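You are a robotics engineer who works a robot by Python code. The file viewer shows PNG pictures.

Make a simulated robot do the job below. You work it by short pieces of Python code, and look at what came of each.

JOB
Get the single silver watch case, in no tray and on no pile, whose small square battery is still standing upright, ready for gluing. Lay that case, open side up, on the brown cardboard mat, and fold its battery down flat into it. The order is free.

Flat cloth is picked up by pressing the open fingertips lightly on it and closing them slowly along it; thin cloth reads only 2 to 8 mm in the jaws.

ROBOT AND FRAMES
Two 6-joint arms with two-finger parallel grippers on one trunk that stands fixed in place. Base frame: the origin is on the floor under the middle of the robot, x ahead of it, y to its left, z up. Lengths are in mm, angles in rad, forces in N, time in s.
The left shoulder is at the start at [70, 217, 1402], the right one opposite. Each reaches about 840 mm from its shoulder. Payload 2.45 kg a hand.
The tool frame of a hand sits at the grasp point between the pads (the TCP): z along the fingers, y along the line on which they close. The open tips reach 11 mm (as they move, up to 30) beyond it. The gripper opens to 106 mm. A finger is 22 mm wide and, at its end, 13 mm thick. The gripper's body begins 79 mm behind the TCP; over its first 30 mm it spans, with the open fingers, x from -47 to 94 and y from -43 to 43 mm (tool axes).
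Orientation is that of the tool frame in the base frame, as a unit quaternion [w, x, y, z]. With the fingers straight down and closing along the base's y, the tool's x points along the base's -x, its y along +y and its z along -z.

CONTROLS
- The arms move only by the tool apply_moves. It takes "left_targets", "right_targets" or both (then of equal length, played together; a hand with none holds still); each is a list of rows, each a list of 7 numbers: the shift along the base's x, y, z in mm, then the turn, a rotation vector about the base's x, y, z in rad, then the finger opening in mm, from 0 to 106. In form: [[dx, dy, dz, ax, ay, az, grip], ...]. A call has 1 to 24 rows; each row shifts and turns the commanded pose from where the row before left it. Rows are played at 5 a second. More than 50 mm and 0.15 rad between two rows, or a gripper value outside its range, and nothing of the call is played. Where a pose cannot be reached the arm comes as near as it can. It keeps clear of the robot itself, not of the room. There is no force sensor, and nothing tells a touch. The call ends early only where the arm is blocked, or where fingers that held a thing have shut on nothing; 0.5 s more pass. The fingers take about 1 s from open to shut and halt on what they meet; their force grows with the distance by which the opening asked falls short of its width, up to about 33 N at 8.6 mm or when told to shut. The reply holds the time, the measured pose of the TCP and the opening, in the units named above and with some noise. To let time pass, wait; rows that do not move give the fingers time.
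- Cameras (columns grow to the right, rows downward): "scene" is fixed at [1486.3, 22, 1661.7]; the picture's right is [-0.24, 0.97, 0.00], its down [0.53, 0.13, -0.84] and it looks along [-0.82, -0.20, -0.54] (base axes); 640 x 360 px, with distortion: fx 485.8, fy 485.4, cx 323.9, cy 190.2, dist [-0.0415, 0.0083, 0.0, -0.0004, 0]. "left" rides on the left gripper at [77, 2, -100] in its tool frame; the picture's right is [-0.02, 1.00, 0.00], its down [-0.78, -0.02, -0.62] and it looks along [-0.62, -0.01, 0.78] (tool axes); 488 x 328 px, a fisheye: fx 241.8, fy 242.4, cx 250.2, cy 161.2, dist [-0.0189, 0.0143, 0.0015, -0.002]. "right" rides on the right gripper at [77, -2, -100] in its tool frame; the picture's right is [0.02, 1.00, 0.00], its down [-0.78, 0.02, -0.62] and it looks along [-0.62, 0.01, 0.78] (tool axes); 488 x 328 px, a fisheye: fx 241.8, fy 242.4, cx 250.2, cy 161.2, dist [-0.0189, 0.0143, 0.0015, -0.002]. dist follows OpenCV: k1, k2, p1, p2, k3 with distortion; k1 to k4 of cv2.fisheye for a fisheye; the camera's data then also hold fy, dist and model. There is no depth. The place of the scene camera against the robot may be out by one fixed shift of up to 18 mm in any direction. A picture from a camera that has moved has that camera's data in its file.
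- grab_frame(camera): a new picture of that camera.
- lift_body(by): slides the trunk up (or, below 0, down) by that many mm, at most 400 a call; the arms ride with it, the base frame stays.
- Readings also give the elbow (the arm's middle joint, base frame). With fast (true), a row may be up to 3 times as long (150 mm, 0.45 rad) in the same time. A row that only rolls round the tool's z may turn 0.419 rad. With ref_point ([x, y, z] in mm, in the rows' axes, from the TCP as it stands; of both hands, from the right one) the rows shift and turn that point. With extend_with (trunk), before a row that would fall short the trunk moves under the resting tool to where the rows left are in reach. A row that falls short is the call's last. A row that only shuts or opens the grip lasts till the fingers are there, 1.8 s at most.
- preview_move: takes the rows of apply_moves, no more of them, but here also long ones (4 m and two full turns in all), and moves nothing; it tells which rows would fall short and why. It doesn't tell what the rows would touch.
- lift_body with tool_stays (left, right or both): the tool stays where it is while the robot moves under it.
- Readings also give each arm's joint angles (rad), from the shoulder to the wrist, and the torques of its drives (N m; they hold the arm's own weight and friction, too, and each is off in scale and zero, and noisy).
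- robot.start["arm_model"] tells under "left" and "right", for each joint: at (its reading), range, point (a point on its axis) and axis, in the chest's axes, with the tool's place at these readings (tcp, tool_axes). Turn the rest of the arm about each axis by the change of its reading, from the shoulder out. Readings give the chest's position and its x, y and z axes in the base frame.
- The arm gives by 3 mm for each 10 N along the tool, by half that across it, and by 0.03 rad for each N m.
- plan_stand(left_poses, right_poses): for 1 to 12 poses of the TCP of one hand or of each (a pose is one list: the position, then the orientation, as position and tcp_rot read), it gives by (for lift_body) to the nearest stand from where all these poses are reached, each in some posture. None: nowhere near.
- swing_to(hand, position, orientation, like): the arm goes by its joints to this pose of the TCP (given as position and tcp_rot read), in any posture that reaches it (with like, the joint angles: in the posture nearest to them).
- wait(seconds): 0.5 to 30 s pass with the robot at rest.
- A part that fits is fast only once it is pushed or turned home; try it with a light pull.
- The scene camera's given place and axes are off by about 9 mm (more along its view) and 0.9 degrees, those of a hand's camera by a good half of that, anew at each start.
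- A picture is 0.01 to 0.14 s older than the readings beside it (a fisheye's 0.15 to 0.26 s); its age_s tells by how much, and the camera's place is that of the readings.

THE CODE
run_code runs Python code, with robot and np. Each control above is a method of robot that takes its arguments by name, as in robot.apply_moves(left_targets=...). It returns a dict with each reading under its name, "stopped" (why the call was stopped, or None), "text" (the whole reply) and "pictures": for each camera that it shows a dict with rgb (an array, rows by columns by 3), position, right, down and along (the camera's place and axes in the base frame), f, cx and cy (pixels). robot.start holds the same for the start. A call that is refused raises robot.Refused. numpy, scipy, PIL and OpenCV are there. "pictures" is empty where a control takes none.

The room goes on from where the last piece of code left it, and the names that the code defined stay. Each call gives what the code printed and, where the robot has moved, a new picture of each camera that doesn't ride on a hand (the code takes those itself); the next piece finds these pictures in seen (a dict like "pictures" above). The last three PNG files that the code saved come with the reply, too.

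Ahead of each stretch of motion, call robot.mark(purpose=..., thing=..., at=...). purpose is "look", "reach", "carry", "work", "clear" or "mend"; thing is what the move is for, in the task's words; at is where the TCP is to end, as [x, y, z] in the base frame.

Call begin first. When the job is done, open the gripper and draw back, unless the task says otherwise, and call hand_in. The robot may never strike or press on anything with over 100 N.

Request:
begin()

```text
The code runs in /workdir/runs/start0.
clock: 0.0
left_position: [531.6, 216.7, 946.7]
left_tcp_rot: [-0.001, 0.0, 1.0, 0.0]
left_opening: 106.3
left_joint angles: [0.377, 0.0, 0.0, 1.372, 0.0, -1.749, 0.0]
left_joint torques: [10.53, 0.0, 0.09, 6.25, -0.05, -0.02, 0.06]
left_elbow: [207.1, 215.1, 1134.2]
right_position: [303.2, -388.6, 947.7]
right_tcp_rot: [-0.001, 0.0, 1.0, 0.001]
right_opening: 106.0
right_joint angles: [-0.688, 1.36, 0.0, 2.053, 1.045, -1.059, 0.546]
right_joint torques: [4.51, 8.46, -0.5, 2.83, 0.01, -0.07, -0.05]
right_elbow: [52.6, -507.1, 1335.7]
trunk travel left (down, up): [-875.0, 65.0]
chest position: [4.1, -2.7, 1401.5]
chest axes: [[1.0, 0.0002, -0.0022], [-0.0002, 1.0, 0.0011], [0.0022, -0.0011, 1.0]]
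at 0 s; pictures: scene
```

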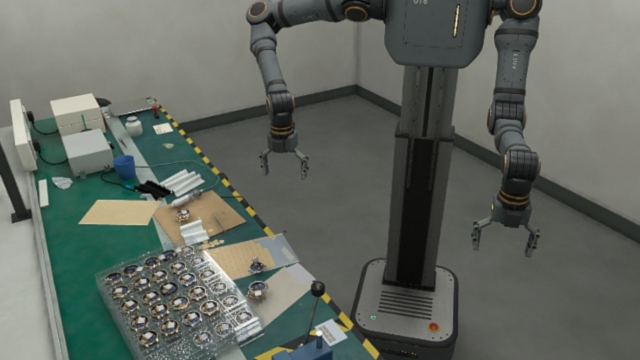

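```python
from PIL import Image
import cv2
print(robot.start.keys())
print(robot.start['arm_model'])
P={}
for c in ['scene','left','right']:
    r=robot.grab_frame(camera=c); p=r['pictures'][c]; P[c]=p
    print(c,{k:v for k,v in p.items() if k!='rgb'})
im=Image.fromarray(P['scene']['rgb'])
im.crop((80,150,400,360)).resize((1600,1050),Image.LANCZOS).save('s.png')
for c in ['left','right']:
    Image.fromarray(P[c]['rgb']).resize((976,656),Image.LANCZOS).save(c+'.png')
```

```text
dict_keys(['stopped', 'text', 'clock', 'left_position', 'left_tcp_rot', 'left_opening', 'left_joint angles', 'left_joint torques', 'left_elbow', 'right_position', 'right_tcp_rot', 'right_opening', 'right_joint angles', 'right_joint torques', 'right_elbow', 'trunk travel left (down, up)', 'chest position', 'chest axes', 'pictures', 'arm_model'])
{'left': {'at': [0.37699, 0.00017, 0.0, 1.37253, 0.00017, -1.74812, 0.0], 'range': [[-1.15192, 2.96706], [-0.40143, 2.56563], [0.0, 0.0], [0.03491, 2.51327], [-2.86234, 2.86234], [-2.00713, 0.95993], [-3.00197, 3.00197]], 'point': [[66.8, 149.2, 0.4], [66.8, 218.2, 0.4], [99.9, 218.1, -82.6], [204.5, 218.0, -265.2], [311.3, 218.0, -275.7], [526.9, 218.0, -236.3], [527.1, 218.0, -291.3]], 'axis': [[0.0, -1.0, 0.0011], [0.929, 0.0004, 0.3701], [0.0, 0.0, 0.0], [0.0001, -1.0, 0.0008], [-0.9837, -0.0002, -0.1799], [0.0, -1.0, 0.0011], [-0.0035, 0.0011, 1.0]], 'slides': [False, False, False, False, False, False, False], 'tcp': [527.7, 217.8, -453.3], 'tool_axes': [[-1.0, 0.0, -0.0035], [0.0, 1.0, -0.0011], [0.0035, -0.0011, -1.0]]}, 'right': {'at': [-0.68853, 1.36031, 0.0, 2.05216, 1.04528, -1.05941, 0.54576], 'range': [[-1.15192, 2.96706], [-0.40143, 2.56563], [0.0, 0.0], [0.03491, 2.51327], [-2.86234, 2.86234], [-2.00713, 0.95993], [-3.00197, 3.00197]], 'point':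 [[66.8, -146.1, 0.8], [66.8, -215.2, 0.8], [55.0, -302.5, -13.5], [50.3, -506.3, -65.7], [134.5, -485.3, -128.9], [298.3, -386.1, -235.7], [298.5, -386.2, -290.7]], 'axis': [[0.0, -1.0, 0.0011], [-0.7737, 0.0007, 0.6336], [0.0, 0.0, 0.0], [0.6196, -0.2081, 0.7568], [0.747, 0.4522, -0.4873], [0.5192, -0.8547, 0.0027], [0.0034, -0.0011, -1.0]], 'slides': [False, False, False, False, False, False, False], 'tcp': [299.0, -386.4, -452.7], 'tool_axes': [[-1.0, -0.0002, -0.0034], [-0.0002, 1.0, -0.0011], [0.0034, -0.0011, -1.0]]}}
scene {'position': array([1486.3,   22. , 1661.7]), 'right': array([-0.2375,  0.9714,  0.    ]), 'down': array([ 0.5268,  0.1288, -0.8401]), 'along': array([-0.8161, -0.1996, -0.5424]), 'f': 485.8, 'cx': 323.9, 'cy': 190.2, 'fy': 485.4, 'dist': array([-0.0415,  0.0083,  0.    , -0.0004,  0.    ]), 'model': 'radial', 'age_s': 0.1}
left {'position': array([ 455. ,  218.5, 1047. ]), 'right': array([2.080e-02, 9.998e-01, 4.000e-04]), 'down': array([ 0.7843, -0.0165,  0.6202]), 'along': array([ 0.6199, -0.0126, -0.7845]), 'f': 241.8, 'cx': 250.2, 'cy': 161.2, 'fy': 242.4, 'dist': array([-0.0189,  0.0143,  0.0015, -0.002 ]), 'model': 'fisheye', 'age_s': 0.182}
right {'position': array([ 227.4, -389.7, 1045.8]), 'right': array([-0.0216,  0.9998,  0.0011]), 'down': array([0.7838, 0.0163, 0.6208]), 'along': array([ 0.6206,  0.0143, -0.784 ]), 'f': 241.8, 'cx': 250.2, 'cy': 161.2, 'fy': 242.4, 'dist': array([-0.0189,  0.0143,  0.0015, -0.002 ]), 'model': 'fisheye', 'age_s': 0.228}
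at 0 s; pictures: s.png, left.png, right.png
```

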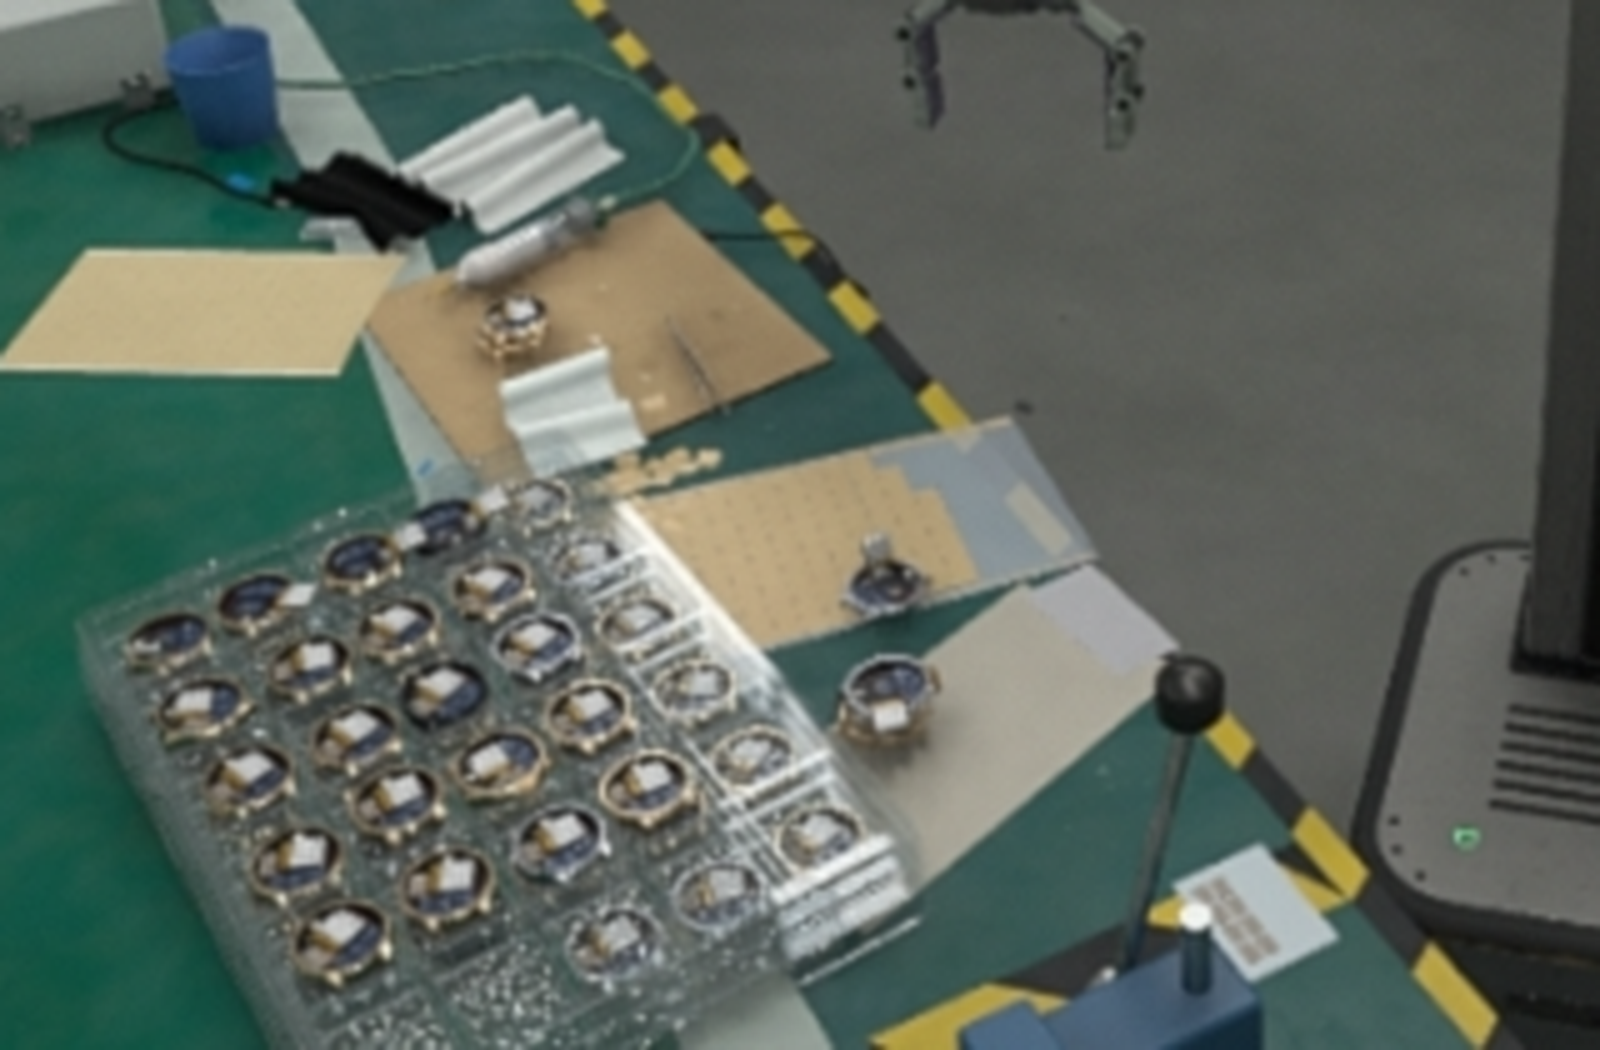

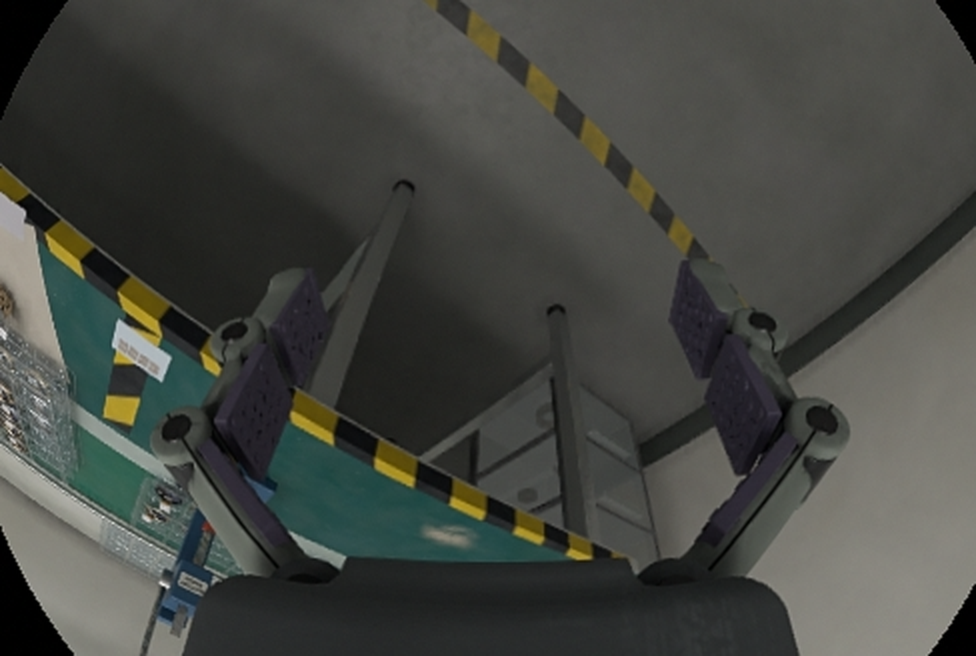

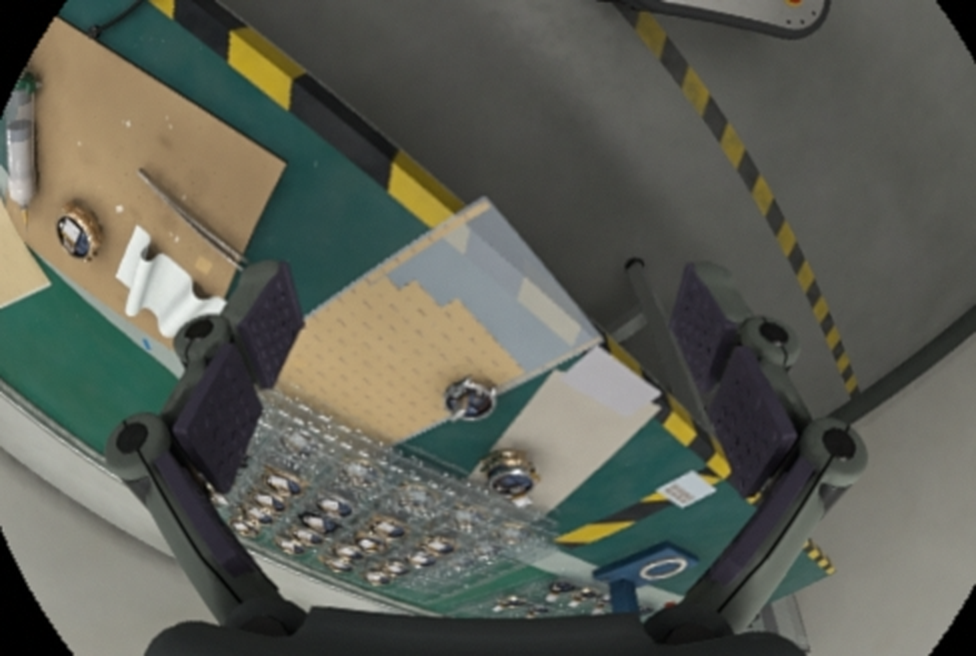

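```python
from scipy.spatial.transform import Rotation as Rot
def K(p): return np.array([[p['f'],0,p['cx']],[0,p['fy'],p['cy']],[0,0,1.]])
def Rm(p): return np.array([p['right'],p['down'],p['along']])
def ray(p,u,v):
    pt=np.array([[[u,v]]],float)
    if p['model']=='fisheye': n=cv2.fisheye.undistortPoints(pt,K(p),np.array(p['dist']))[0,0]
    else: n=cv2.undistortPoints(pt,K(p),np.array(p['dist']))[0,0]
    d=Rm(p).T@np.array([n[0],n[1],1]); return d/np.linalg.norm(d)
def proj(p,X):
    X=np.atleast_2d(np.array(X,float)); c=(X-p['position'])@Rm(p).T
    if p['model']=='fisheye':
        r=np.hypot(c[:,0],c[:,1]); th=np.arctan2(r,c[:,2]); k=p['dist']
        td=th*(1+k[0]*th**2+k[1]*th**4+k[2]*th**6+k[3]*th**8)
        return np.stack([p['f']*td*c[:,0]/r+p['cx'],p['fy']*td*c[:,1]/r+p['cy']],1)
    return cv2.projectPoints(c,np.zeros(3),np.zeros(3),K(p),np.array(p['dist']))[0][:,0]
def onz(p,u,v,z):
    d=ray(p,u,v); return p['position']+d*(z-p['position'][2])/d[2]
def tri(obs):
    A=np.zeros((3,3));b=np.zeros(3)
    for p,u,v in obs:
        d=ray(p,u,v);M=np.eye(3)-np.outer(d,d);A+=M;b+=M@p['position']
    X=np.linalg.solve(A,b)
    return X,[float(np.linalg.norm(np.cross(X-p['position'],ray(p,u,v)))) for p,u,v in obs]
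def shot(c,n=8):
    ps=[robot.grab_frame(camera=c)['pictures'][c] for i in range(n)]
    p=dict(ps[-1]); p['rgb']=np.clip(np.mean([q['rgb'].astype(float) for q in ps],0)+.5,0,255).astype(np.uint8)
    for k in ['position','right','down','along']: p[k]=np.mean([q[k] for q in ps],0)
    return p
def crop(p,box,s,name):
    im=Image.fromarray(p['rgb']).crop(box); im=im.resize((int(im.width*s),int(im.height*s)),Image.BICUBIC); 
    if name: im.save(name)
    return im
np.set_printoptions(precision=3,suppress=True)
S0=shot('scene');R0=shot('right')
crop(S0,(235,245,285,310),16,'s.png')
crop(R0,(205,175,285,260),12,'r.png')
def sc(x,y): return (S0,80+x/5-.5,150+y/5-.5)
def rc(x,y): return (R0,x/2-.5,y/2-.5)
for n,a,b in [('case',(885,588),(470,400)),('matcorner',(832,357),(286,164)),('sheetc',(1011,416),(486,197)),('sheet2',(1100,557),(604,340)),('gold',(514,315),(76,232)),('tw',(670,317),(139,169)),('pile',(888,682),(510,478)),('paper',(1180,646),(660,395)),('yellow',(339,376),(50,285))]:
    print(n,tri([sc(*a),rc(*b)]))
```

```text
case (array([ 544.871, -405.815,  752.701]), [4.875017114701773, 4.8750171147016195])
matcorner (array([ 328.679, -527.34 ,  739.675]), [9.764681585368184, 9.764681585368411])
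sheetc (array([ 360.418, -392.655,  735.794]), [4.614770414707458, 4.614770414707588])
sheet2 (array([ 482.181, -296.704,  743.342]), [1.596934575453393, 1.5969345754534296])
gold (array([ 355.015, -733.359,  763.951]), [13.839160839810592, 13.83916083981023])
tw (array([ 315.16 , -647.007,  748.841]), [15.00900330361605, 15.009003303616526])
pile (array([ 636.247, -367.873,  775.313]), [4.259229151101552, 4.259229151101514])
paper (array([ 546.035, -232.316,  747.33 ]), [0.9182280383054957, 0.9182280383056314])
yellow (array([ 416.55 , -828.875,  747.575]), [18.08770318706265, 18.08770318706258])
at 0 s; pictures: s.png, r.png
```

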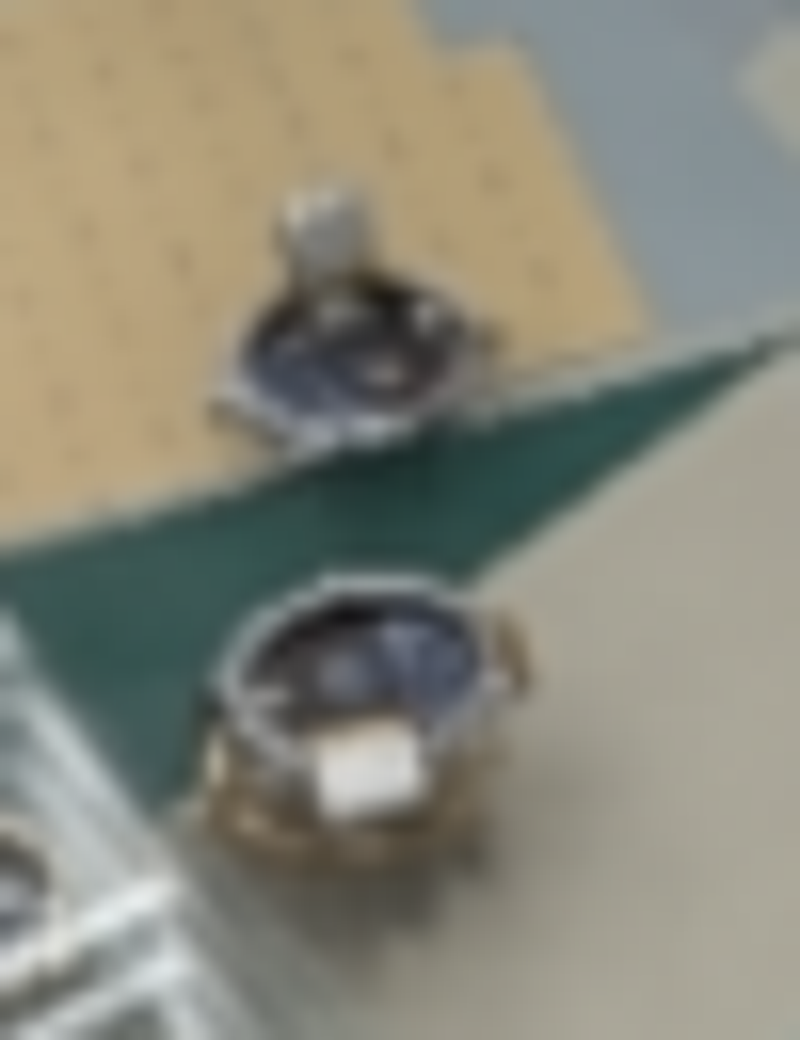

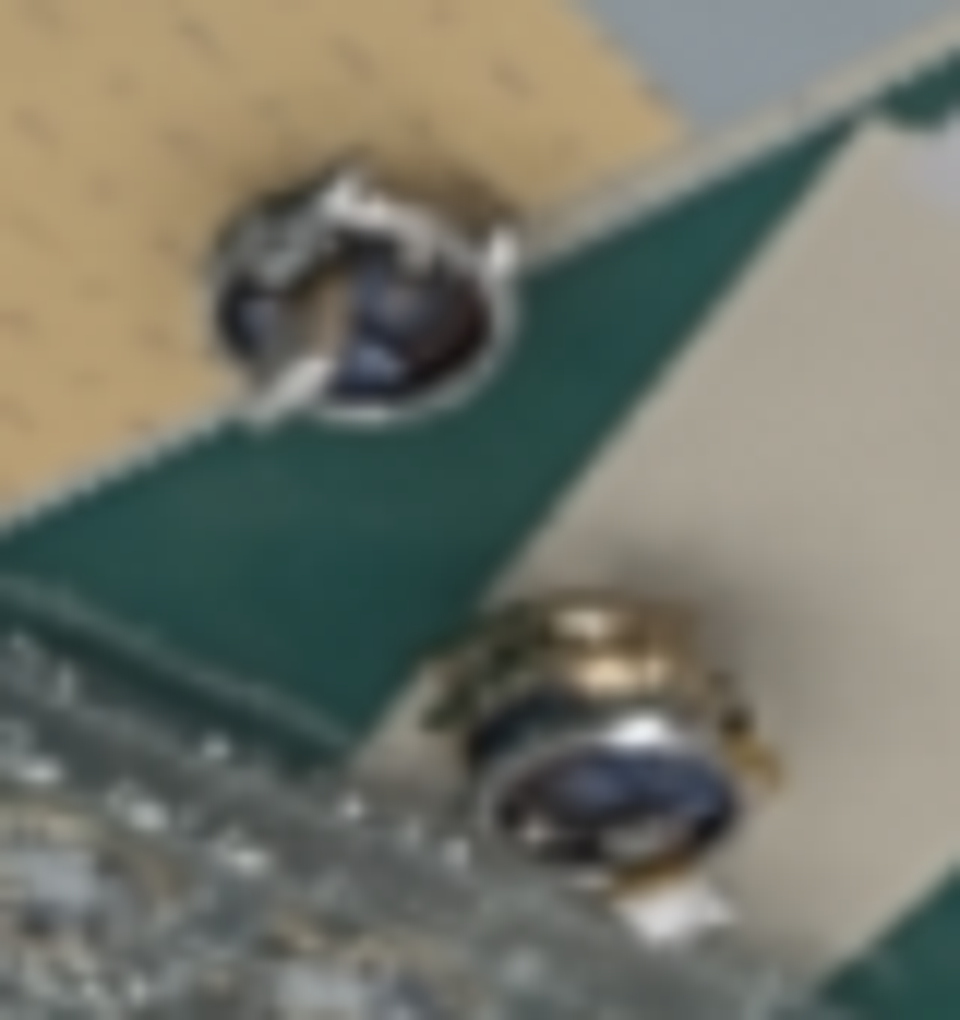

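```python
def ortho(p,x0,x1,y0,y1,z,s,name=None,grid=50):
    # picture up = +x, left = +y
    xs=np.arange(x1,x0,-1/s);ys=np.arange(y1,y0,-1/s)
    XX,YY=np.meshgrid(xs,ys,indexing='ij')
    uv=proj(p,np.stack([XX.ravel(),YY.ravel(),np.full(XX.size,z)],1)).reshape(*XX.shape,2).astype(np.float32)
    im=cv2.remap(p['rgb'],uv[...,0],uv[...,1],cv2.INTER_CUBIC)
    ov=im.copy()
    for x in range(int(np.ceil(x0/grid))*grid,int(x1)+1,grid):
        r=int((x1-x)*s);cv2.line(ov,(0,r),(im.shape[1],r),(255,255,0),1)
    for y in range(int(np.ceil(y0/grid))*grid,int(y1)+1,grid):
        c=int((y1-y)*s);cv2.line(ov,(c,0),(c,im.shape[0]),(255,255,0),1)
    im=cv2.addWeighted(im,.7,ov,.3,0)
    for x in range(int(np.ceil(x0/grid))*grid,int(x1)+1,grid):
        cv2.putText(im,str(x),(2,int((x1-x)*s)-2),0,.45,(255,0,0),1)
    for y in range(int(np.ceil(y0/grid))*grid,int(y1)+1,grid):
        cv2.putText(im,str(y),(int((y1-y)*s)+2,12),0,.45,(255,0,0),1)
    if name: Image.fromarray(im).save(name)
    return im
ortho(S0,150,750,-850,-200,742,1.5,'s.png');ortho(R0,150,750,-850,-200,742,1.5,'r.png')
a=tri([(S0,235+290/16-.5,245+200/16-.5),(R0,205+255/12-.5,175+415/12-.5)])
b=tri([(S0,235+360/16-.5,245+185/16-.5),(R0,205+335/12-.5,175+365/12-.5)])
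print(a,b)
print(onz(R0,205+255/12-.5,175+415/12-.5,780),onz(R0,205+335/12-.5,175+365/12-.5,780))
```

```text
(array([ 537.539, -418.337,  781.336]), [5.692854546140917, 5.692854546140868]) (array([ 529.204, -407.834,  779.407]), [4.748013010216275, 4.748013010216155])
[ 542.013 -424.092  780.   ] [ 530.808 -412.391  780.   ]
at 0 s; pictures: s.png, r.png
```

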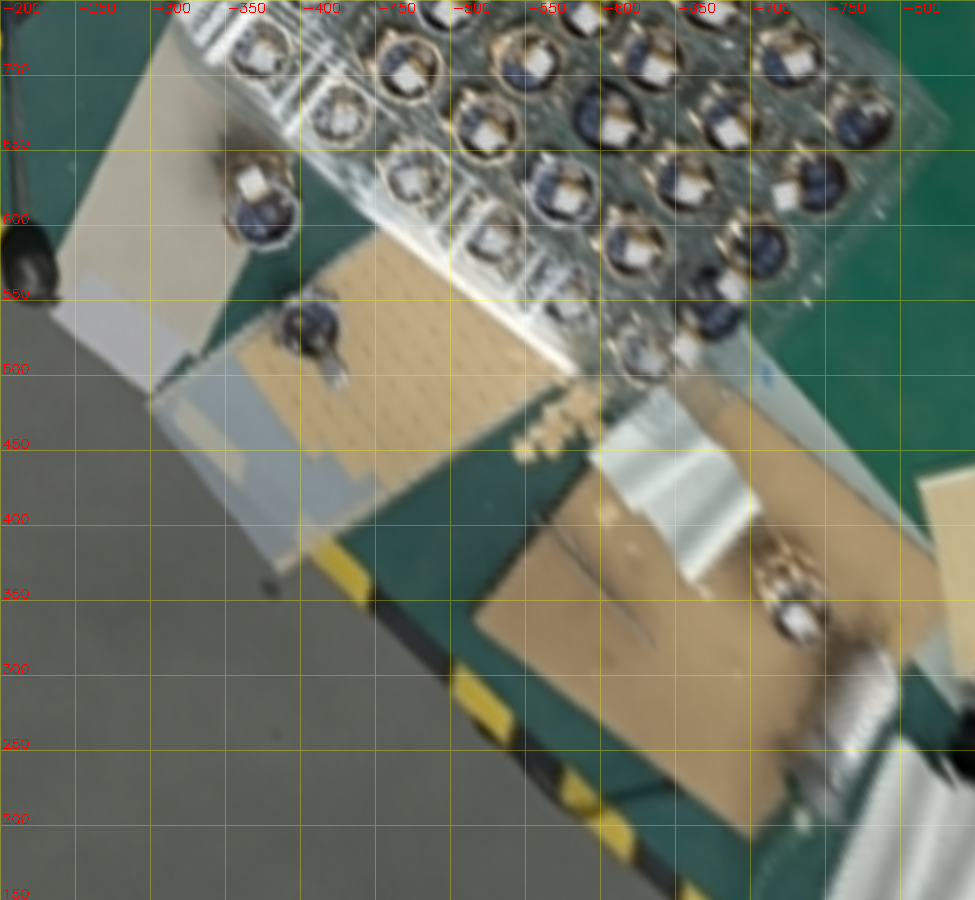

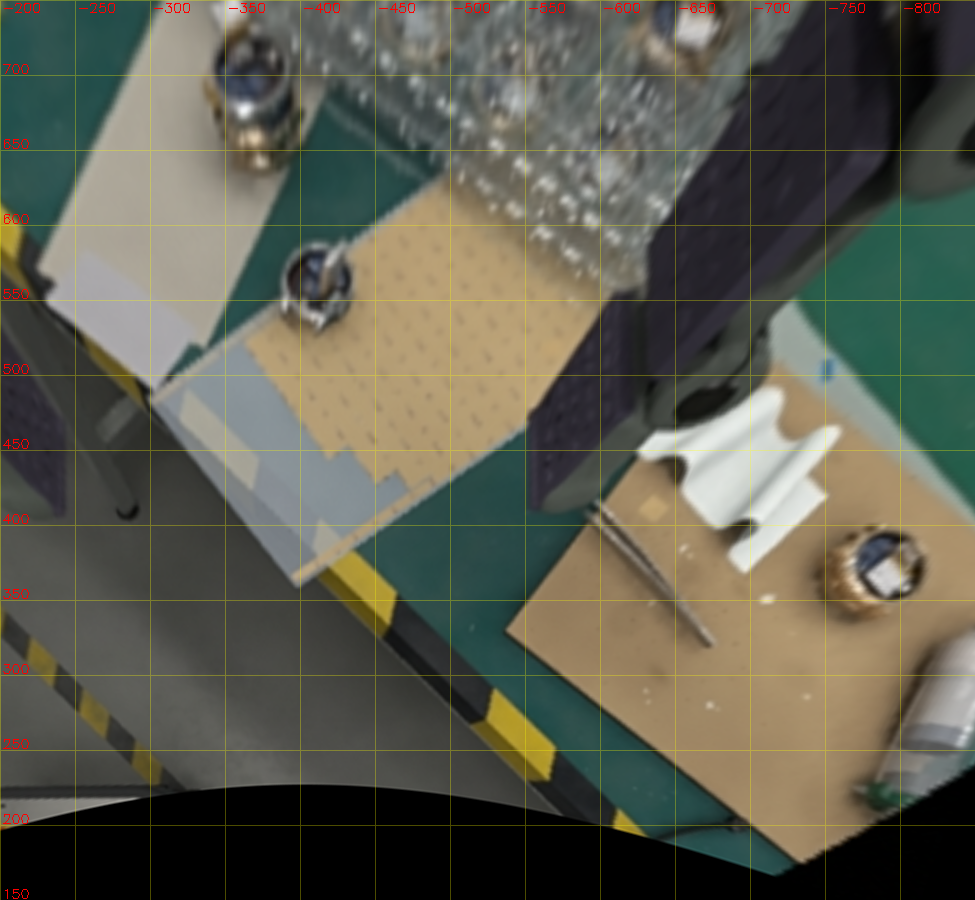

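```python
def quat(yaw,extra=None):
    R=Rot.from_euler('z',yaw,degrees=True)*Rot.from_quat([0,1,0,0])
    if extra is not None: R=extra*R
    q=R.as_quat(); return [q[3],q[0],q[1],q[2]]
print(robot.plan_stand(right_poses=[[550,-406,750]+quat(-30),[550,-406,850]+quat(-30),[265,-670,750]+quat(-40),[265,-670,900]+quat(-40)])['text'])
```

```text
by: None
at 0 s; pictures: scene
```

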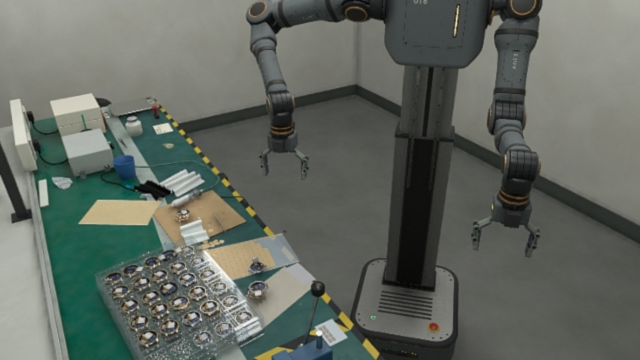

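```python
for ps in [[550,-406,750]+quat(-30),[550,-406,850]+quat(-30),[265,-670,750]+quat(-40),[265,-670,900]+quat(-40),[265,-650,770]+quat(-40),[300,-590,770]+quat(-40)]:
    print(np.round(ps,2),robot.plan_stand(right_poses=[ps])['text'])
print(robot.preview_move(right_targets=[[230,-17,-100,0,0,-.52,80],[0,0,-90,0,0,0,80],[-265,-250,50,0,0,0,80],[0,0,-50,0,0,0,80]])['text'])
```

```text
[ 550.   -406.    750.      0.      0.26    0.97    0.  ] by: -300.0
[ 550.   -406.    850.      0.      0.26    0.97    0.  ] by: -200.0
[ 265.   -670.    750.      0.      0.34    0.94    0.  ] by: None
[ 265.   -670.    900.      0.      0.34    0.94    0.  ] by: 0.0
[ 265.   -650.    770.      0.      0.34    0.94    0.  ] by: -100.0
[ 300.   -590.    770.      0.      0.34    0.94    0.  ] by: -100.0
right hand would fall short: row 2, 3, 4 (row 2: the arm is stretched; short by 54.0 mm and 0.0 rad; the last pose is in reach with the trunk moved by -150.0 mm; with extend_with the robot looks for a place from which the rows are in reach)
at 0 s; pictures: scene
```

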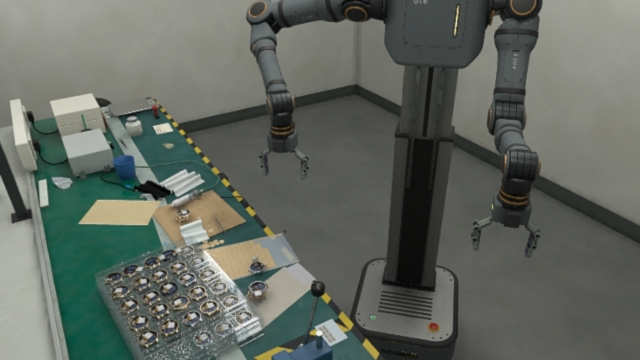

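```python
from scipy.optimize import least_squares
AM=robot.start['arm_model']
def fk(q,hand='right'):
    m=AM[hand];R=np.eye(3);t=np.zeros(3);pts=[]
    for i in range(7):
        pts.append(R@np.array(m['point'][i])+t)
        if i==2: continue
        a=np.array(m['axis'][i]);a/=np.linalg.norm(a);p=np.array(m['point'][i])
        Ri=Rot.from_rotvec(a*(q[i]-m['at'][i])).as_matrix()
        t=t+R@(p-Ri@p);R=R@Ri
    return R@np.array(m['tcp'])+t,R@np.array(m['tool_axes']).T,pts
def q2R(q): return Rot.from_quat([q[1],q[2],q[3],q[0]])
C0=np.array(robot.start['chest position'])
def ik(pos,qt,dz,q0=None,hand='right'):
    m=AM[hand];idx=[0,1,3,4,5,6];rg=np.array(m['range'])[idx]
    q0=np.array(m['at'] if q0 is None else q0)
    def f(x):
        q=np.zeros(7);q[idx]=x;p,R,_=fk(q,hand)
        return np.r_[p+C0+[0,0,dz]-pos,200*(Rot.from_matrix(R)*q2R(qt).inv()).as_rotvec()]
    s=least_squares(f,np.clip(q0[idx],rg[:,0]+1e-4,rg[:,1]-1e-4),bounds=(rg[:,0],rg[:,1]));q=np.zeros(7);q[idx]=s.x
    return q,round(float(np.linalg.norm(s.fun)),1),fk(q,hand)[2][3]+C0+[0,0,dz]
for dz in [-80,-100,-130,-160,-200]:
    print(dz)
    for pos,y in [([540,-406,750],-30),([530,-406,850],-30),([265,-670,750],-40),([265,-650,850],-40)]:
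        print('  ',pos,*ik(np.array(pos),quat(y),dz))
```

```text
-80
   [540, -406, 750] [ 0.677  0.317  0.     0.445  0.269 -1.163  0.211] 0.0 [ 271.532 -311.042 1121.027]
   [530, -406, 850] [ 0.44   0.414  0.     1.112  0.373 -1.588  0.345] 0.0 [ 214.255 -337.906 1088.888]
   [265, -670, 750] [-0.018  0.908  0.     0.645  1.146 -1.046 -0.118] 0.0 [  97.644 -452.661 1138.991]
   [265, -650, 850] [-0.921  1.571  0.     1.229  1.987 -0.732  0.166] 2.3 [  88.873 -515.515 1299.161]
-100
   [540, -406, 750] [ 0.591  0.334  0.     0.65   0.289 -1.282  0.247] 0.0 [ 252.742 -315.796 1085.998]
   [530, -406, 850] [ 0.436  0.431  0.     1.174  0.39  -1.645  0.361] 0.0 [ 212.546 -342.576 1070.297]
   [265, -670, 750] [-0.136  0.974  0.     0.787  1.22  -1.062 -0.035] 0.0 [  78.01  -464.218 1132.868]
   [265, -650, 850] [-0.867  1.571  0.     1.2    1.98  -0.825  0.153] 13.3 [  90.125 -515.514 1280.172]
-130
   [540, -406, 750] [ 0.529  0.359  0.     0.839  0.313 -1.407  0.284] 0.0 [ 237.633 -322.596 1047.192]
   [530, -406, 850] [ 0.44   0.457  0.     1.254  0.416 -1.726  0.385] 0.0 [ 212.085 -349.405 1043.813]
   [265, -670, 750] [-0.294  1.087  0.     0.946  1.348 -1.055  0.06 ] 0.0 [  59.543 -481.539 1131.598]
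   [265, -650, 850] [-0.78   1.571  0.     1.157  1.961 -0.968  0.138] 27.9 [  92.014 -515.512 1251.932]
-160
   [540, -406, 750] [ 0.497  0.383  0.     0.976  0.336 -1.511  0.312] 0.0 [ 229.032 -329.324 1014.236]
   [530, -406, 850] [ 0.454  0.481  0.     1.321  0.442 -1.803  0.406] 0.0 [ 213.817 -355.876 1018.759]
   [265, -670, 750] [-0.473  1.235  0.     1.069  1.525 -1.002  0.129] 0.0 [  52.788 -498.955 1141.737]
   [265, -650, 850] [-0.687  1.571  0.     1.116  1.932 -1.109  0.126] 40.4 [  93.852 -515.509 1223.983]
-200
   [540, -406, 750] [ 0.48   0.415  0.     1.116  0.367 -1.631  0.345] 0.0 [ 223.544 -338.158  974.986]
   [530, -406, 850] [ 0.487  0.511  0.     1.39   0.475 -1.901  0.431] 0.0 [ 219.099 -363.621  987.272]
   [265, -670, 750] [-0.877  1.571  0.     1.148  2.031 -0.815  0.084] 6.0 [  89.9   -515.514 1179.982]
   [265, -650, 850] [-0.555  1.571  0.     1.067  1.881 -1.289  0.116] 54.1 [  96.113 -515.506 1187.162]
at 0 s; pictures: none, as the robot has not moved
```

```python
def state(n=6):
    rs=[robot.grab_frame(camera='right') for i in range(n)]
    return rs
r=robot.grab_frame(camera='right');print(r.keys())
cur={'p':np.array(robot.start['right_position'],float),'R':q2R(robot.start['right_tcp_rot']),'g':106.}
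def rows_to(p,R,g,n,p0=None,R0_=None,g0=None,ease=True):
    p0=cur['p'] if p0 is None else np.array(p0,float);R0_=cur['R'] if R0_ is None else R0_;g0=cur['g'] if g0 is None else g0
    t=np.linspace(0,1,n+1);s=(1-np.cos(np.pi*t))/2 if ease else t
    dp=np.array(p,float)-p0;rv=(R*R0_.inv()).as_rotvec()
    return [list(dp*(s[i+1]-s[i]))+list(rv*(s[i+1]-s[i]))+[float(g0+(g-g0)*s[i+1])] for i in range(n)]
def play(rows,**kw):
    global last
    last=robot.apply_moves(right_targets=[[float(x) for x in r] for r in rows],**kw)
    for r in rows:
        cur['p']=cur['p']+np.array(r[:3]);cur['R']=Rot.from_rotvec(r[3:6])*cur['R'];cur['g']=r[6]
    rep(last);return last
def rep(r):
    print('stopped',r['stopped'],'cmd',cur['p'],{k:r[k] for k in r if k.startswith('right') or k in('clock','chest position')})
robot.mark(purpose='reach',thing='single silver watch case',at=[525,-400,885])
play(rows_to([525,-400,885],q2R(quat(-30)),78,10))
R1=shot('right');S1=shot('scene')
crop(R1,(0,0,488,328),3,'r.png')
```

```text
dict_keys(['stopped', 'text', 'taken', 'pictures'])
stopped None cmd [ 525. -400.  885.] {'clock': 3.2, 'right_position': [524.5, -399.2, 883.8], 'right_tcp_rot': [-0.002, 0.257, 0.966, -0.001], 'right_opening': 78.1, 'right_joint angles': [0.426, 0.377, 0.0, 1.014, 0.342, -1.475, 0.325], 'right_joint torques': [12.92, 6.69, -0.51, 6.85, 0.08, -0.16, -0.01], 'right_elbow': [210.8, -327.5, 1161.3], "right joints allow a turn about the tool's z of": [2.618, -3.316], 'chest position': [3.7, -1.4, 1401.9]}
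at 3 s; pictures: scene, r.png
```

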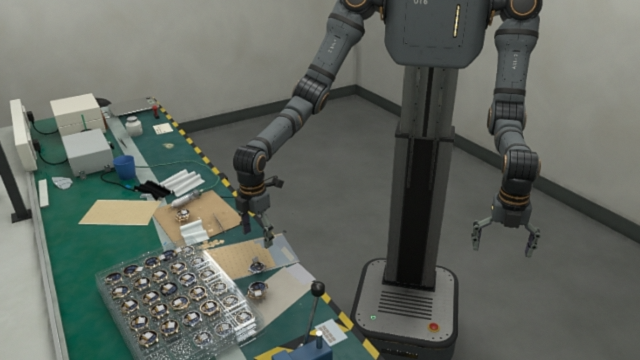

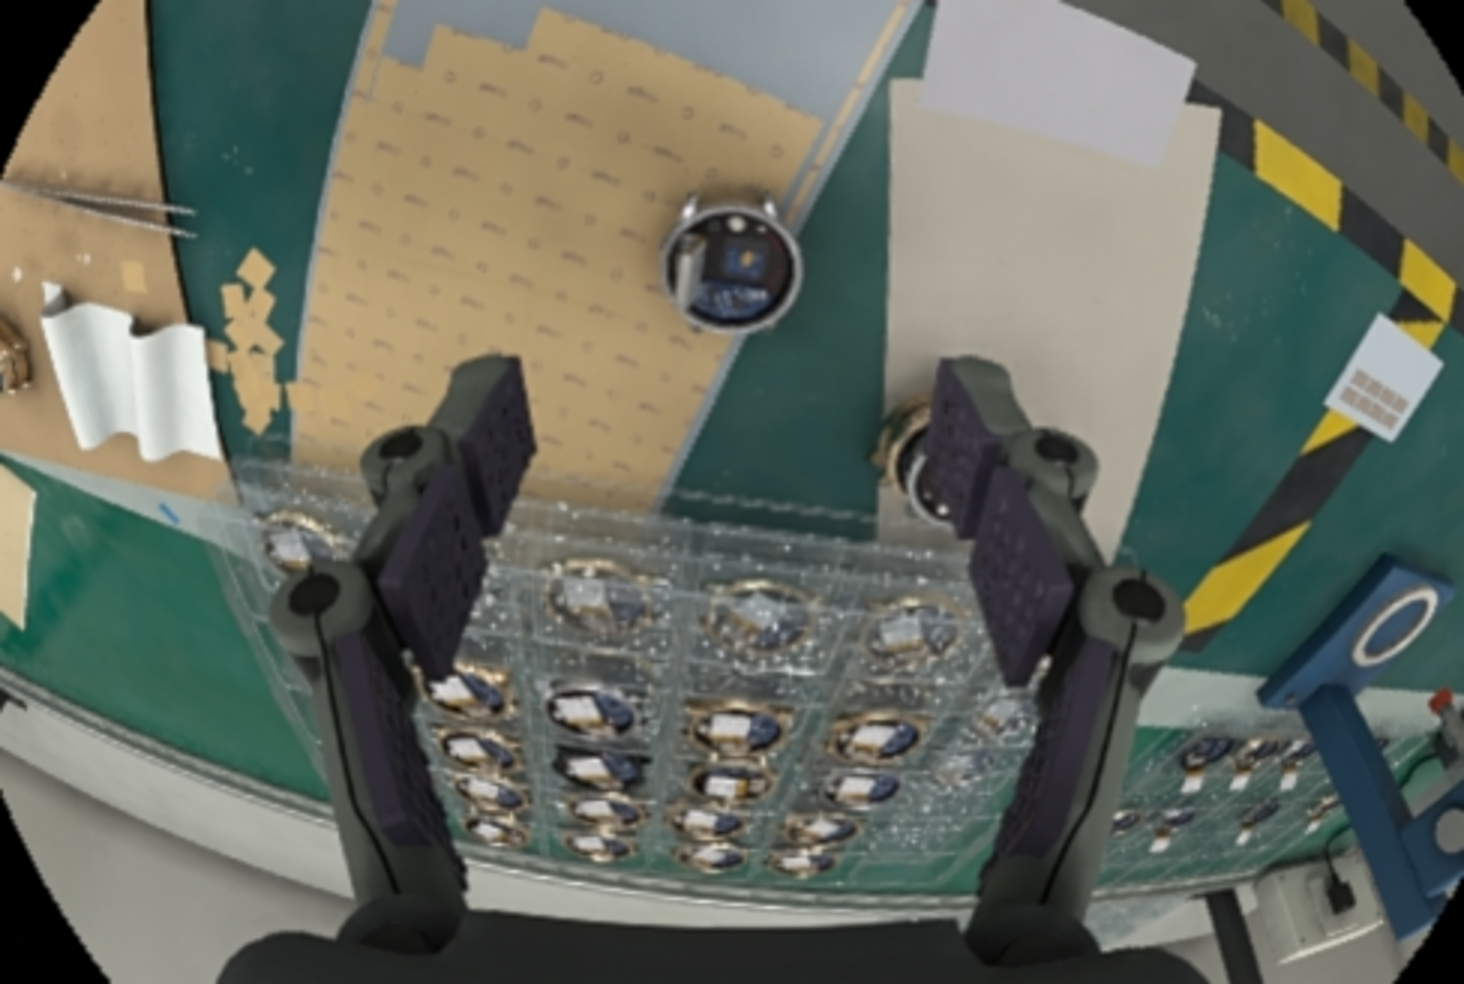

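```python
def r1(x,y): return (R1,x/3-.5,y/3-.5)
for n,a,b in [('case',(732,268),(471,402)),('stk',(822,122),(524,371)),('stk2',(543,7),(458,297)),('paper',(1196,64),(660,395)),('paper2',(891,80),(555,369)),('label',(1381,313),(690,471)),('label2',(1443,364),(717,489)),('blue',(169,513),(147,344)),('sq',(133,276),(203,265)),('yellow',(36,494),(50,285))]:
    print(n,tri([r1(*a),rc(*b)]))
crop(R1,(210,55,280,120),14,'r.png')
```

```text
case (array([ 525.684, -407.112,  774.092]), [1.164380543825806, 1.1643805438257833])
stk (array([ 499.406, -362.97 ,  763.404]), [2.19885865750407, 2.19885865750406])
stk2 (array([ 425.745, -414.748,  765.359]), [1.2551952950809973, 1.2551952950810443])
paper (array([ 524.552, -241.786,  769.002]), [2.482241328045113, 2.482241328045186])
paper2 (array([ 496.176, -338.245,  764.404]), [1.9572491608947271, 1.9572491608947784])
label (array([ 645.936, -173.121,  772.57 ]), [3.898305060314976, 3.898305060314902])
label2 (array([ 701.353, -116.665,  764.968]), [2.5460956132095944, 2.546095613209581])
blue (array([ 478.778, -719.194,  767.871]), [0.40071706379323446, 0.40071706379345556])
sq (array([ 391.796, -610.181,  772.529]), [0.7600943723395148, 0.7600943723396936])
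yellow (array([ 407.155, -826.507,  768.783]), [0.9653334410359838, 0.9653334410360662])
at 3 s; pictures: r.png
```

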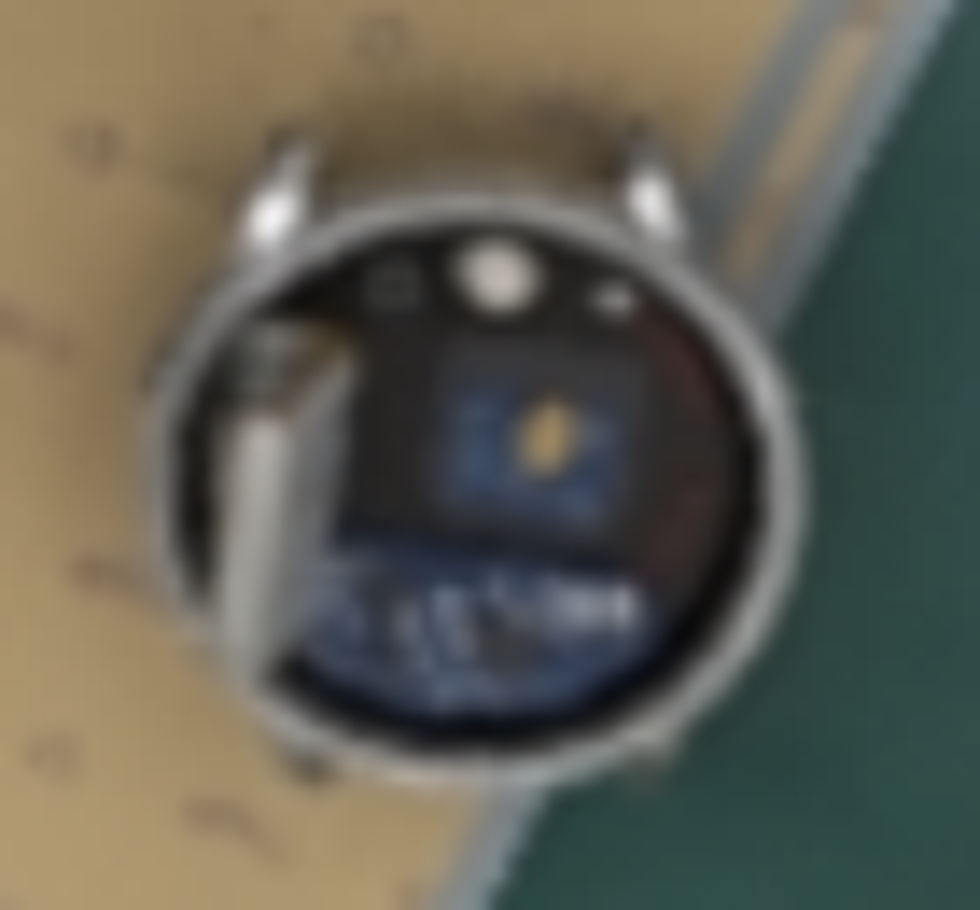

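```python
T1=dict(p=np.array(last['right_position']),R=q2R(last['right_tcp_rot']))
for pos,y in [([526,-404,790],-30),([265,-650,790],-40),([265,-650,870],-40),([265,-680,830],-40)]:
    print('  ',pos,*ik(np.array(pos),quat(y),-50))
robot.mark(purpose='reach',thing='single silver watch case',at=[525,-400,835])
last=robot.lift_body(by=-50);cur['p']=cur['p']+[0,0,-50];rep(last)
T2=dict(p=np.array(last['right_position']),R=q2R(last['right_tcp_rot']))
R2=shot('right');S2=shot('scene')
crop(R2,(0,0,488,328),3,'r.png');crop(R2,(200,65,290,155),11,'r2.png');crop(S2,(215,205,305,305),10,'s.png')
```

```text
[526, -404, 790] [ 0.522  0.339  0.     0.724  0.306 -1.287  0.261] 0.0 [ 237.016 -317.105 1124.268]
   [265, -650, 790] [-0.204  0.964  0.     0.881  1.211 -1.036  0.044] 0.0 [  65.934 -462.49  1180.308]
   [265, -650, 870] [-0.728  1.41   0.     1.216  1.731 -0.845  0.221] 0.0 [  61.43  -511.718 1297.389]
   [265, -680, 830] [-0.229  1.067  0.     0.874  1.323 -1.077  0.005] 0.0 [  67.478 -478.726 1206.049]
stopped None cmd [ 525. -400.  835.] {'clock': 4.5, 'right_position': [522.0, -399.0, 834.6], 'right_tcp_rot': [-0.002, 0.257, 0.966, -0.001], 'right_opening': 78.1, 'right_joint angles': [0.424, 0.379, 0.0, 1.016, 0.344, -1.475, 0.325], 'right_joint torques': [13.93, 5.87, -0.5, 6.48, -0.06, 0.02, -0.1], 'right_elbow': [211.9, -325.7, 1111.4], 'chest position': [4.6, -1.0, 1351.7]}
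at 5 s; pictures: scene, r.png, r2.png, s.png
```

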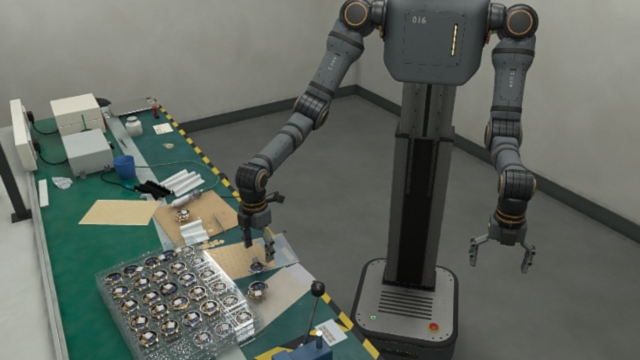

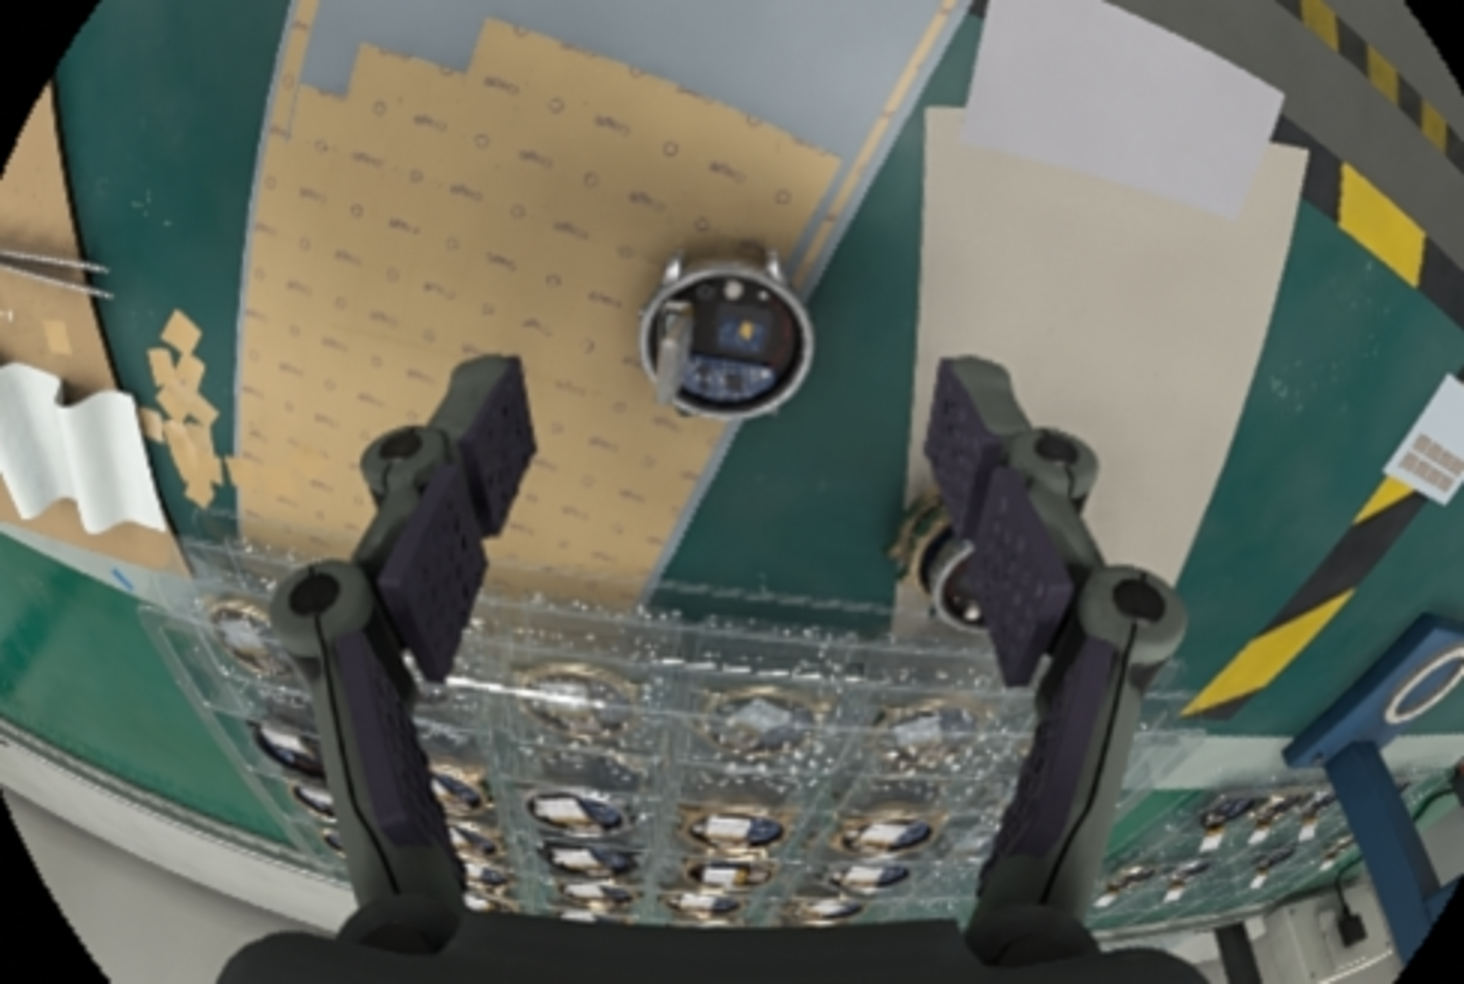

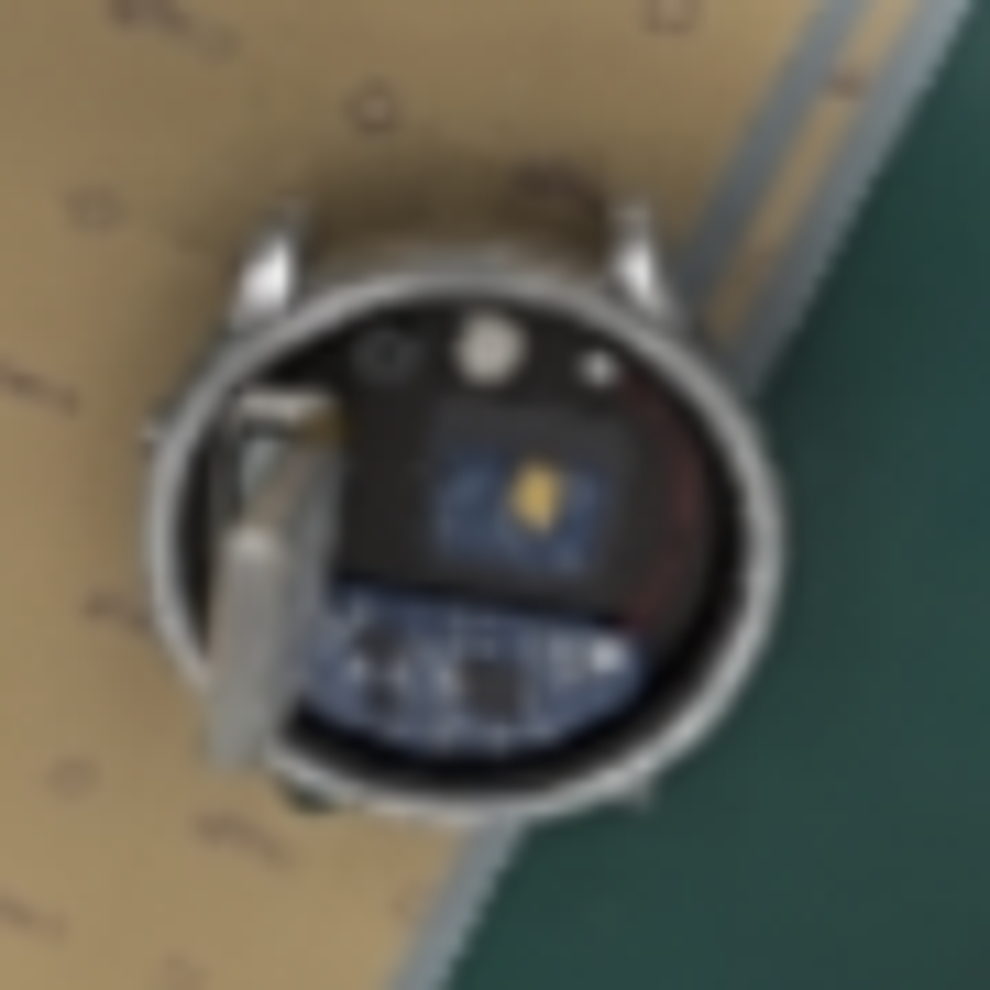

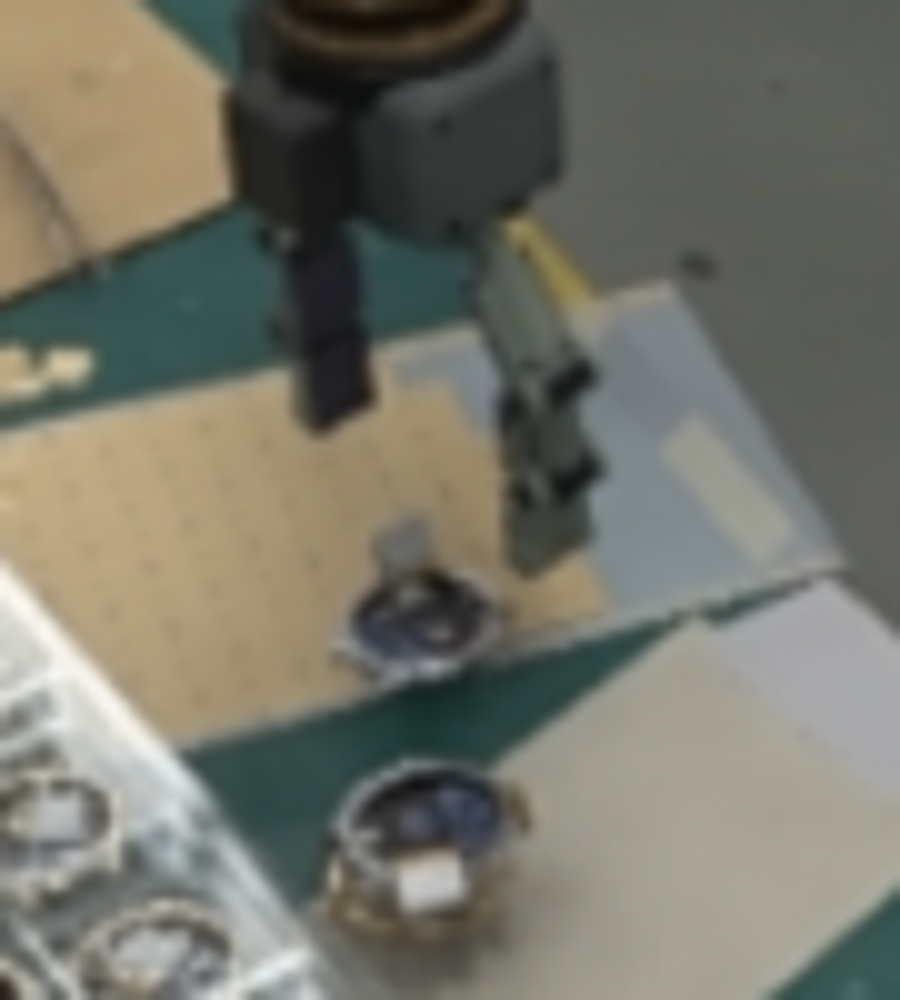

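```python
ps=[robot.grab_frame(camera='right')['pictures']['right'] for i in range(6)]
print(np.array([q['position'] for q in ps]));print(np.array([q['along'] for q in ps])*1000)
T0=dict(p=np.array(robot.start['right_position']),R=q2R(robot.start['right_tcp_rot']))
for p,T in [(R0,T0),(R1,T1),(R2,T2)]:
    print(T['R'].inv().apply(p['position']-T['p']),T['R'].inv().apply(Rm(p)).ravel())
ims=[crop(R0,(90,120,170,210),8,None),crop(R0,(320,120,400,210),8,None),crop(R2,(115,105,195,195),8,None),crop(R2,(295,105,375,195),8,None)]
W=Image.new('RGB',(1280,1440))
for i,im in enumerate(ims): W.paste(im,((i%2)*640,(i//2)*720))
W=W.point(lambda v:int(255*(v/255)**.6));W.save('f.png')
```

```text
[[ 456.9 -363.   934.8]
 [ 456.9 -363.   934.8]
 [ 456.9 -363.   934.8]
 [ 456.9 -363.   934.8]
 [ 456.9 -363.   934.8]
 [ 456.9 -363.   934.8]]
[[ 541.7 -299.9 -785.3]
 [ 541.7 -299.9 -785.3]
 [ 541.7 -299.9 -785.3]
 [ 541.7 -299.9 -785.3]
 [ 541.7 -299.9 -785.3]
 [ 541.7 -299.9 -785.3]]
[ 75.996  -0.904 -97.95 ] [ 0.022  1.     0.001 -0.783  0.018 -0.622 -0.622  0.013  0.783]
[  77.626   -0.767 -101.238] [ 0.021  1.    -0.001 -0.784  0.016 -0.621 -0.621  0.013  0.784]
[ 74.718  -1.405 -99.946] [ 0.02   1.     0.001 -0.783  0.016 -0.622 -0.622  0.011  0.783]
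at 5 s; pictures: f.png
```

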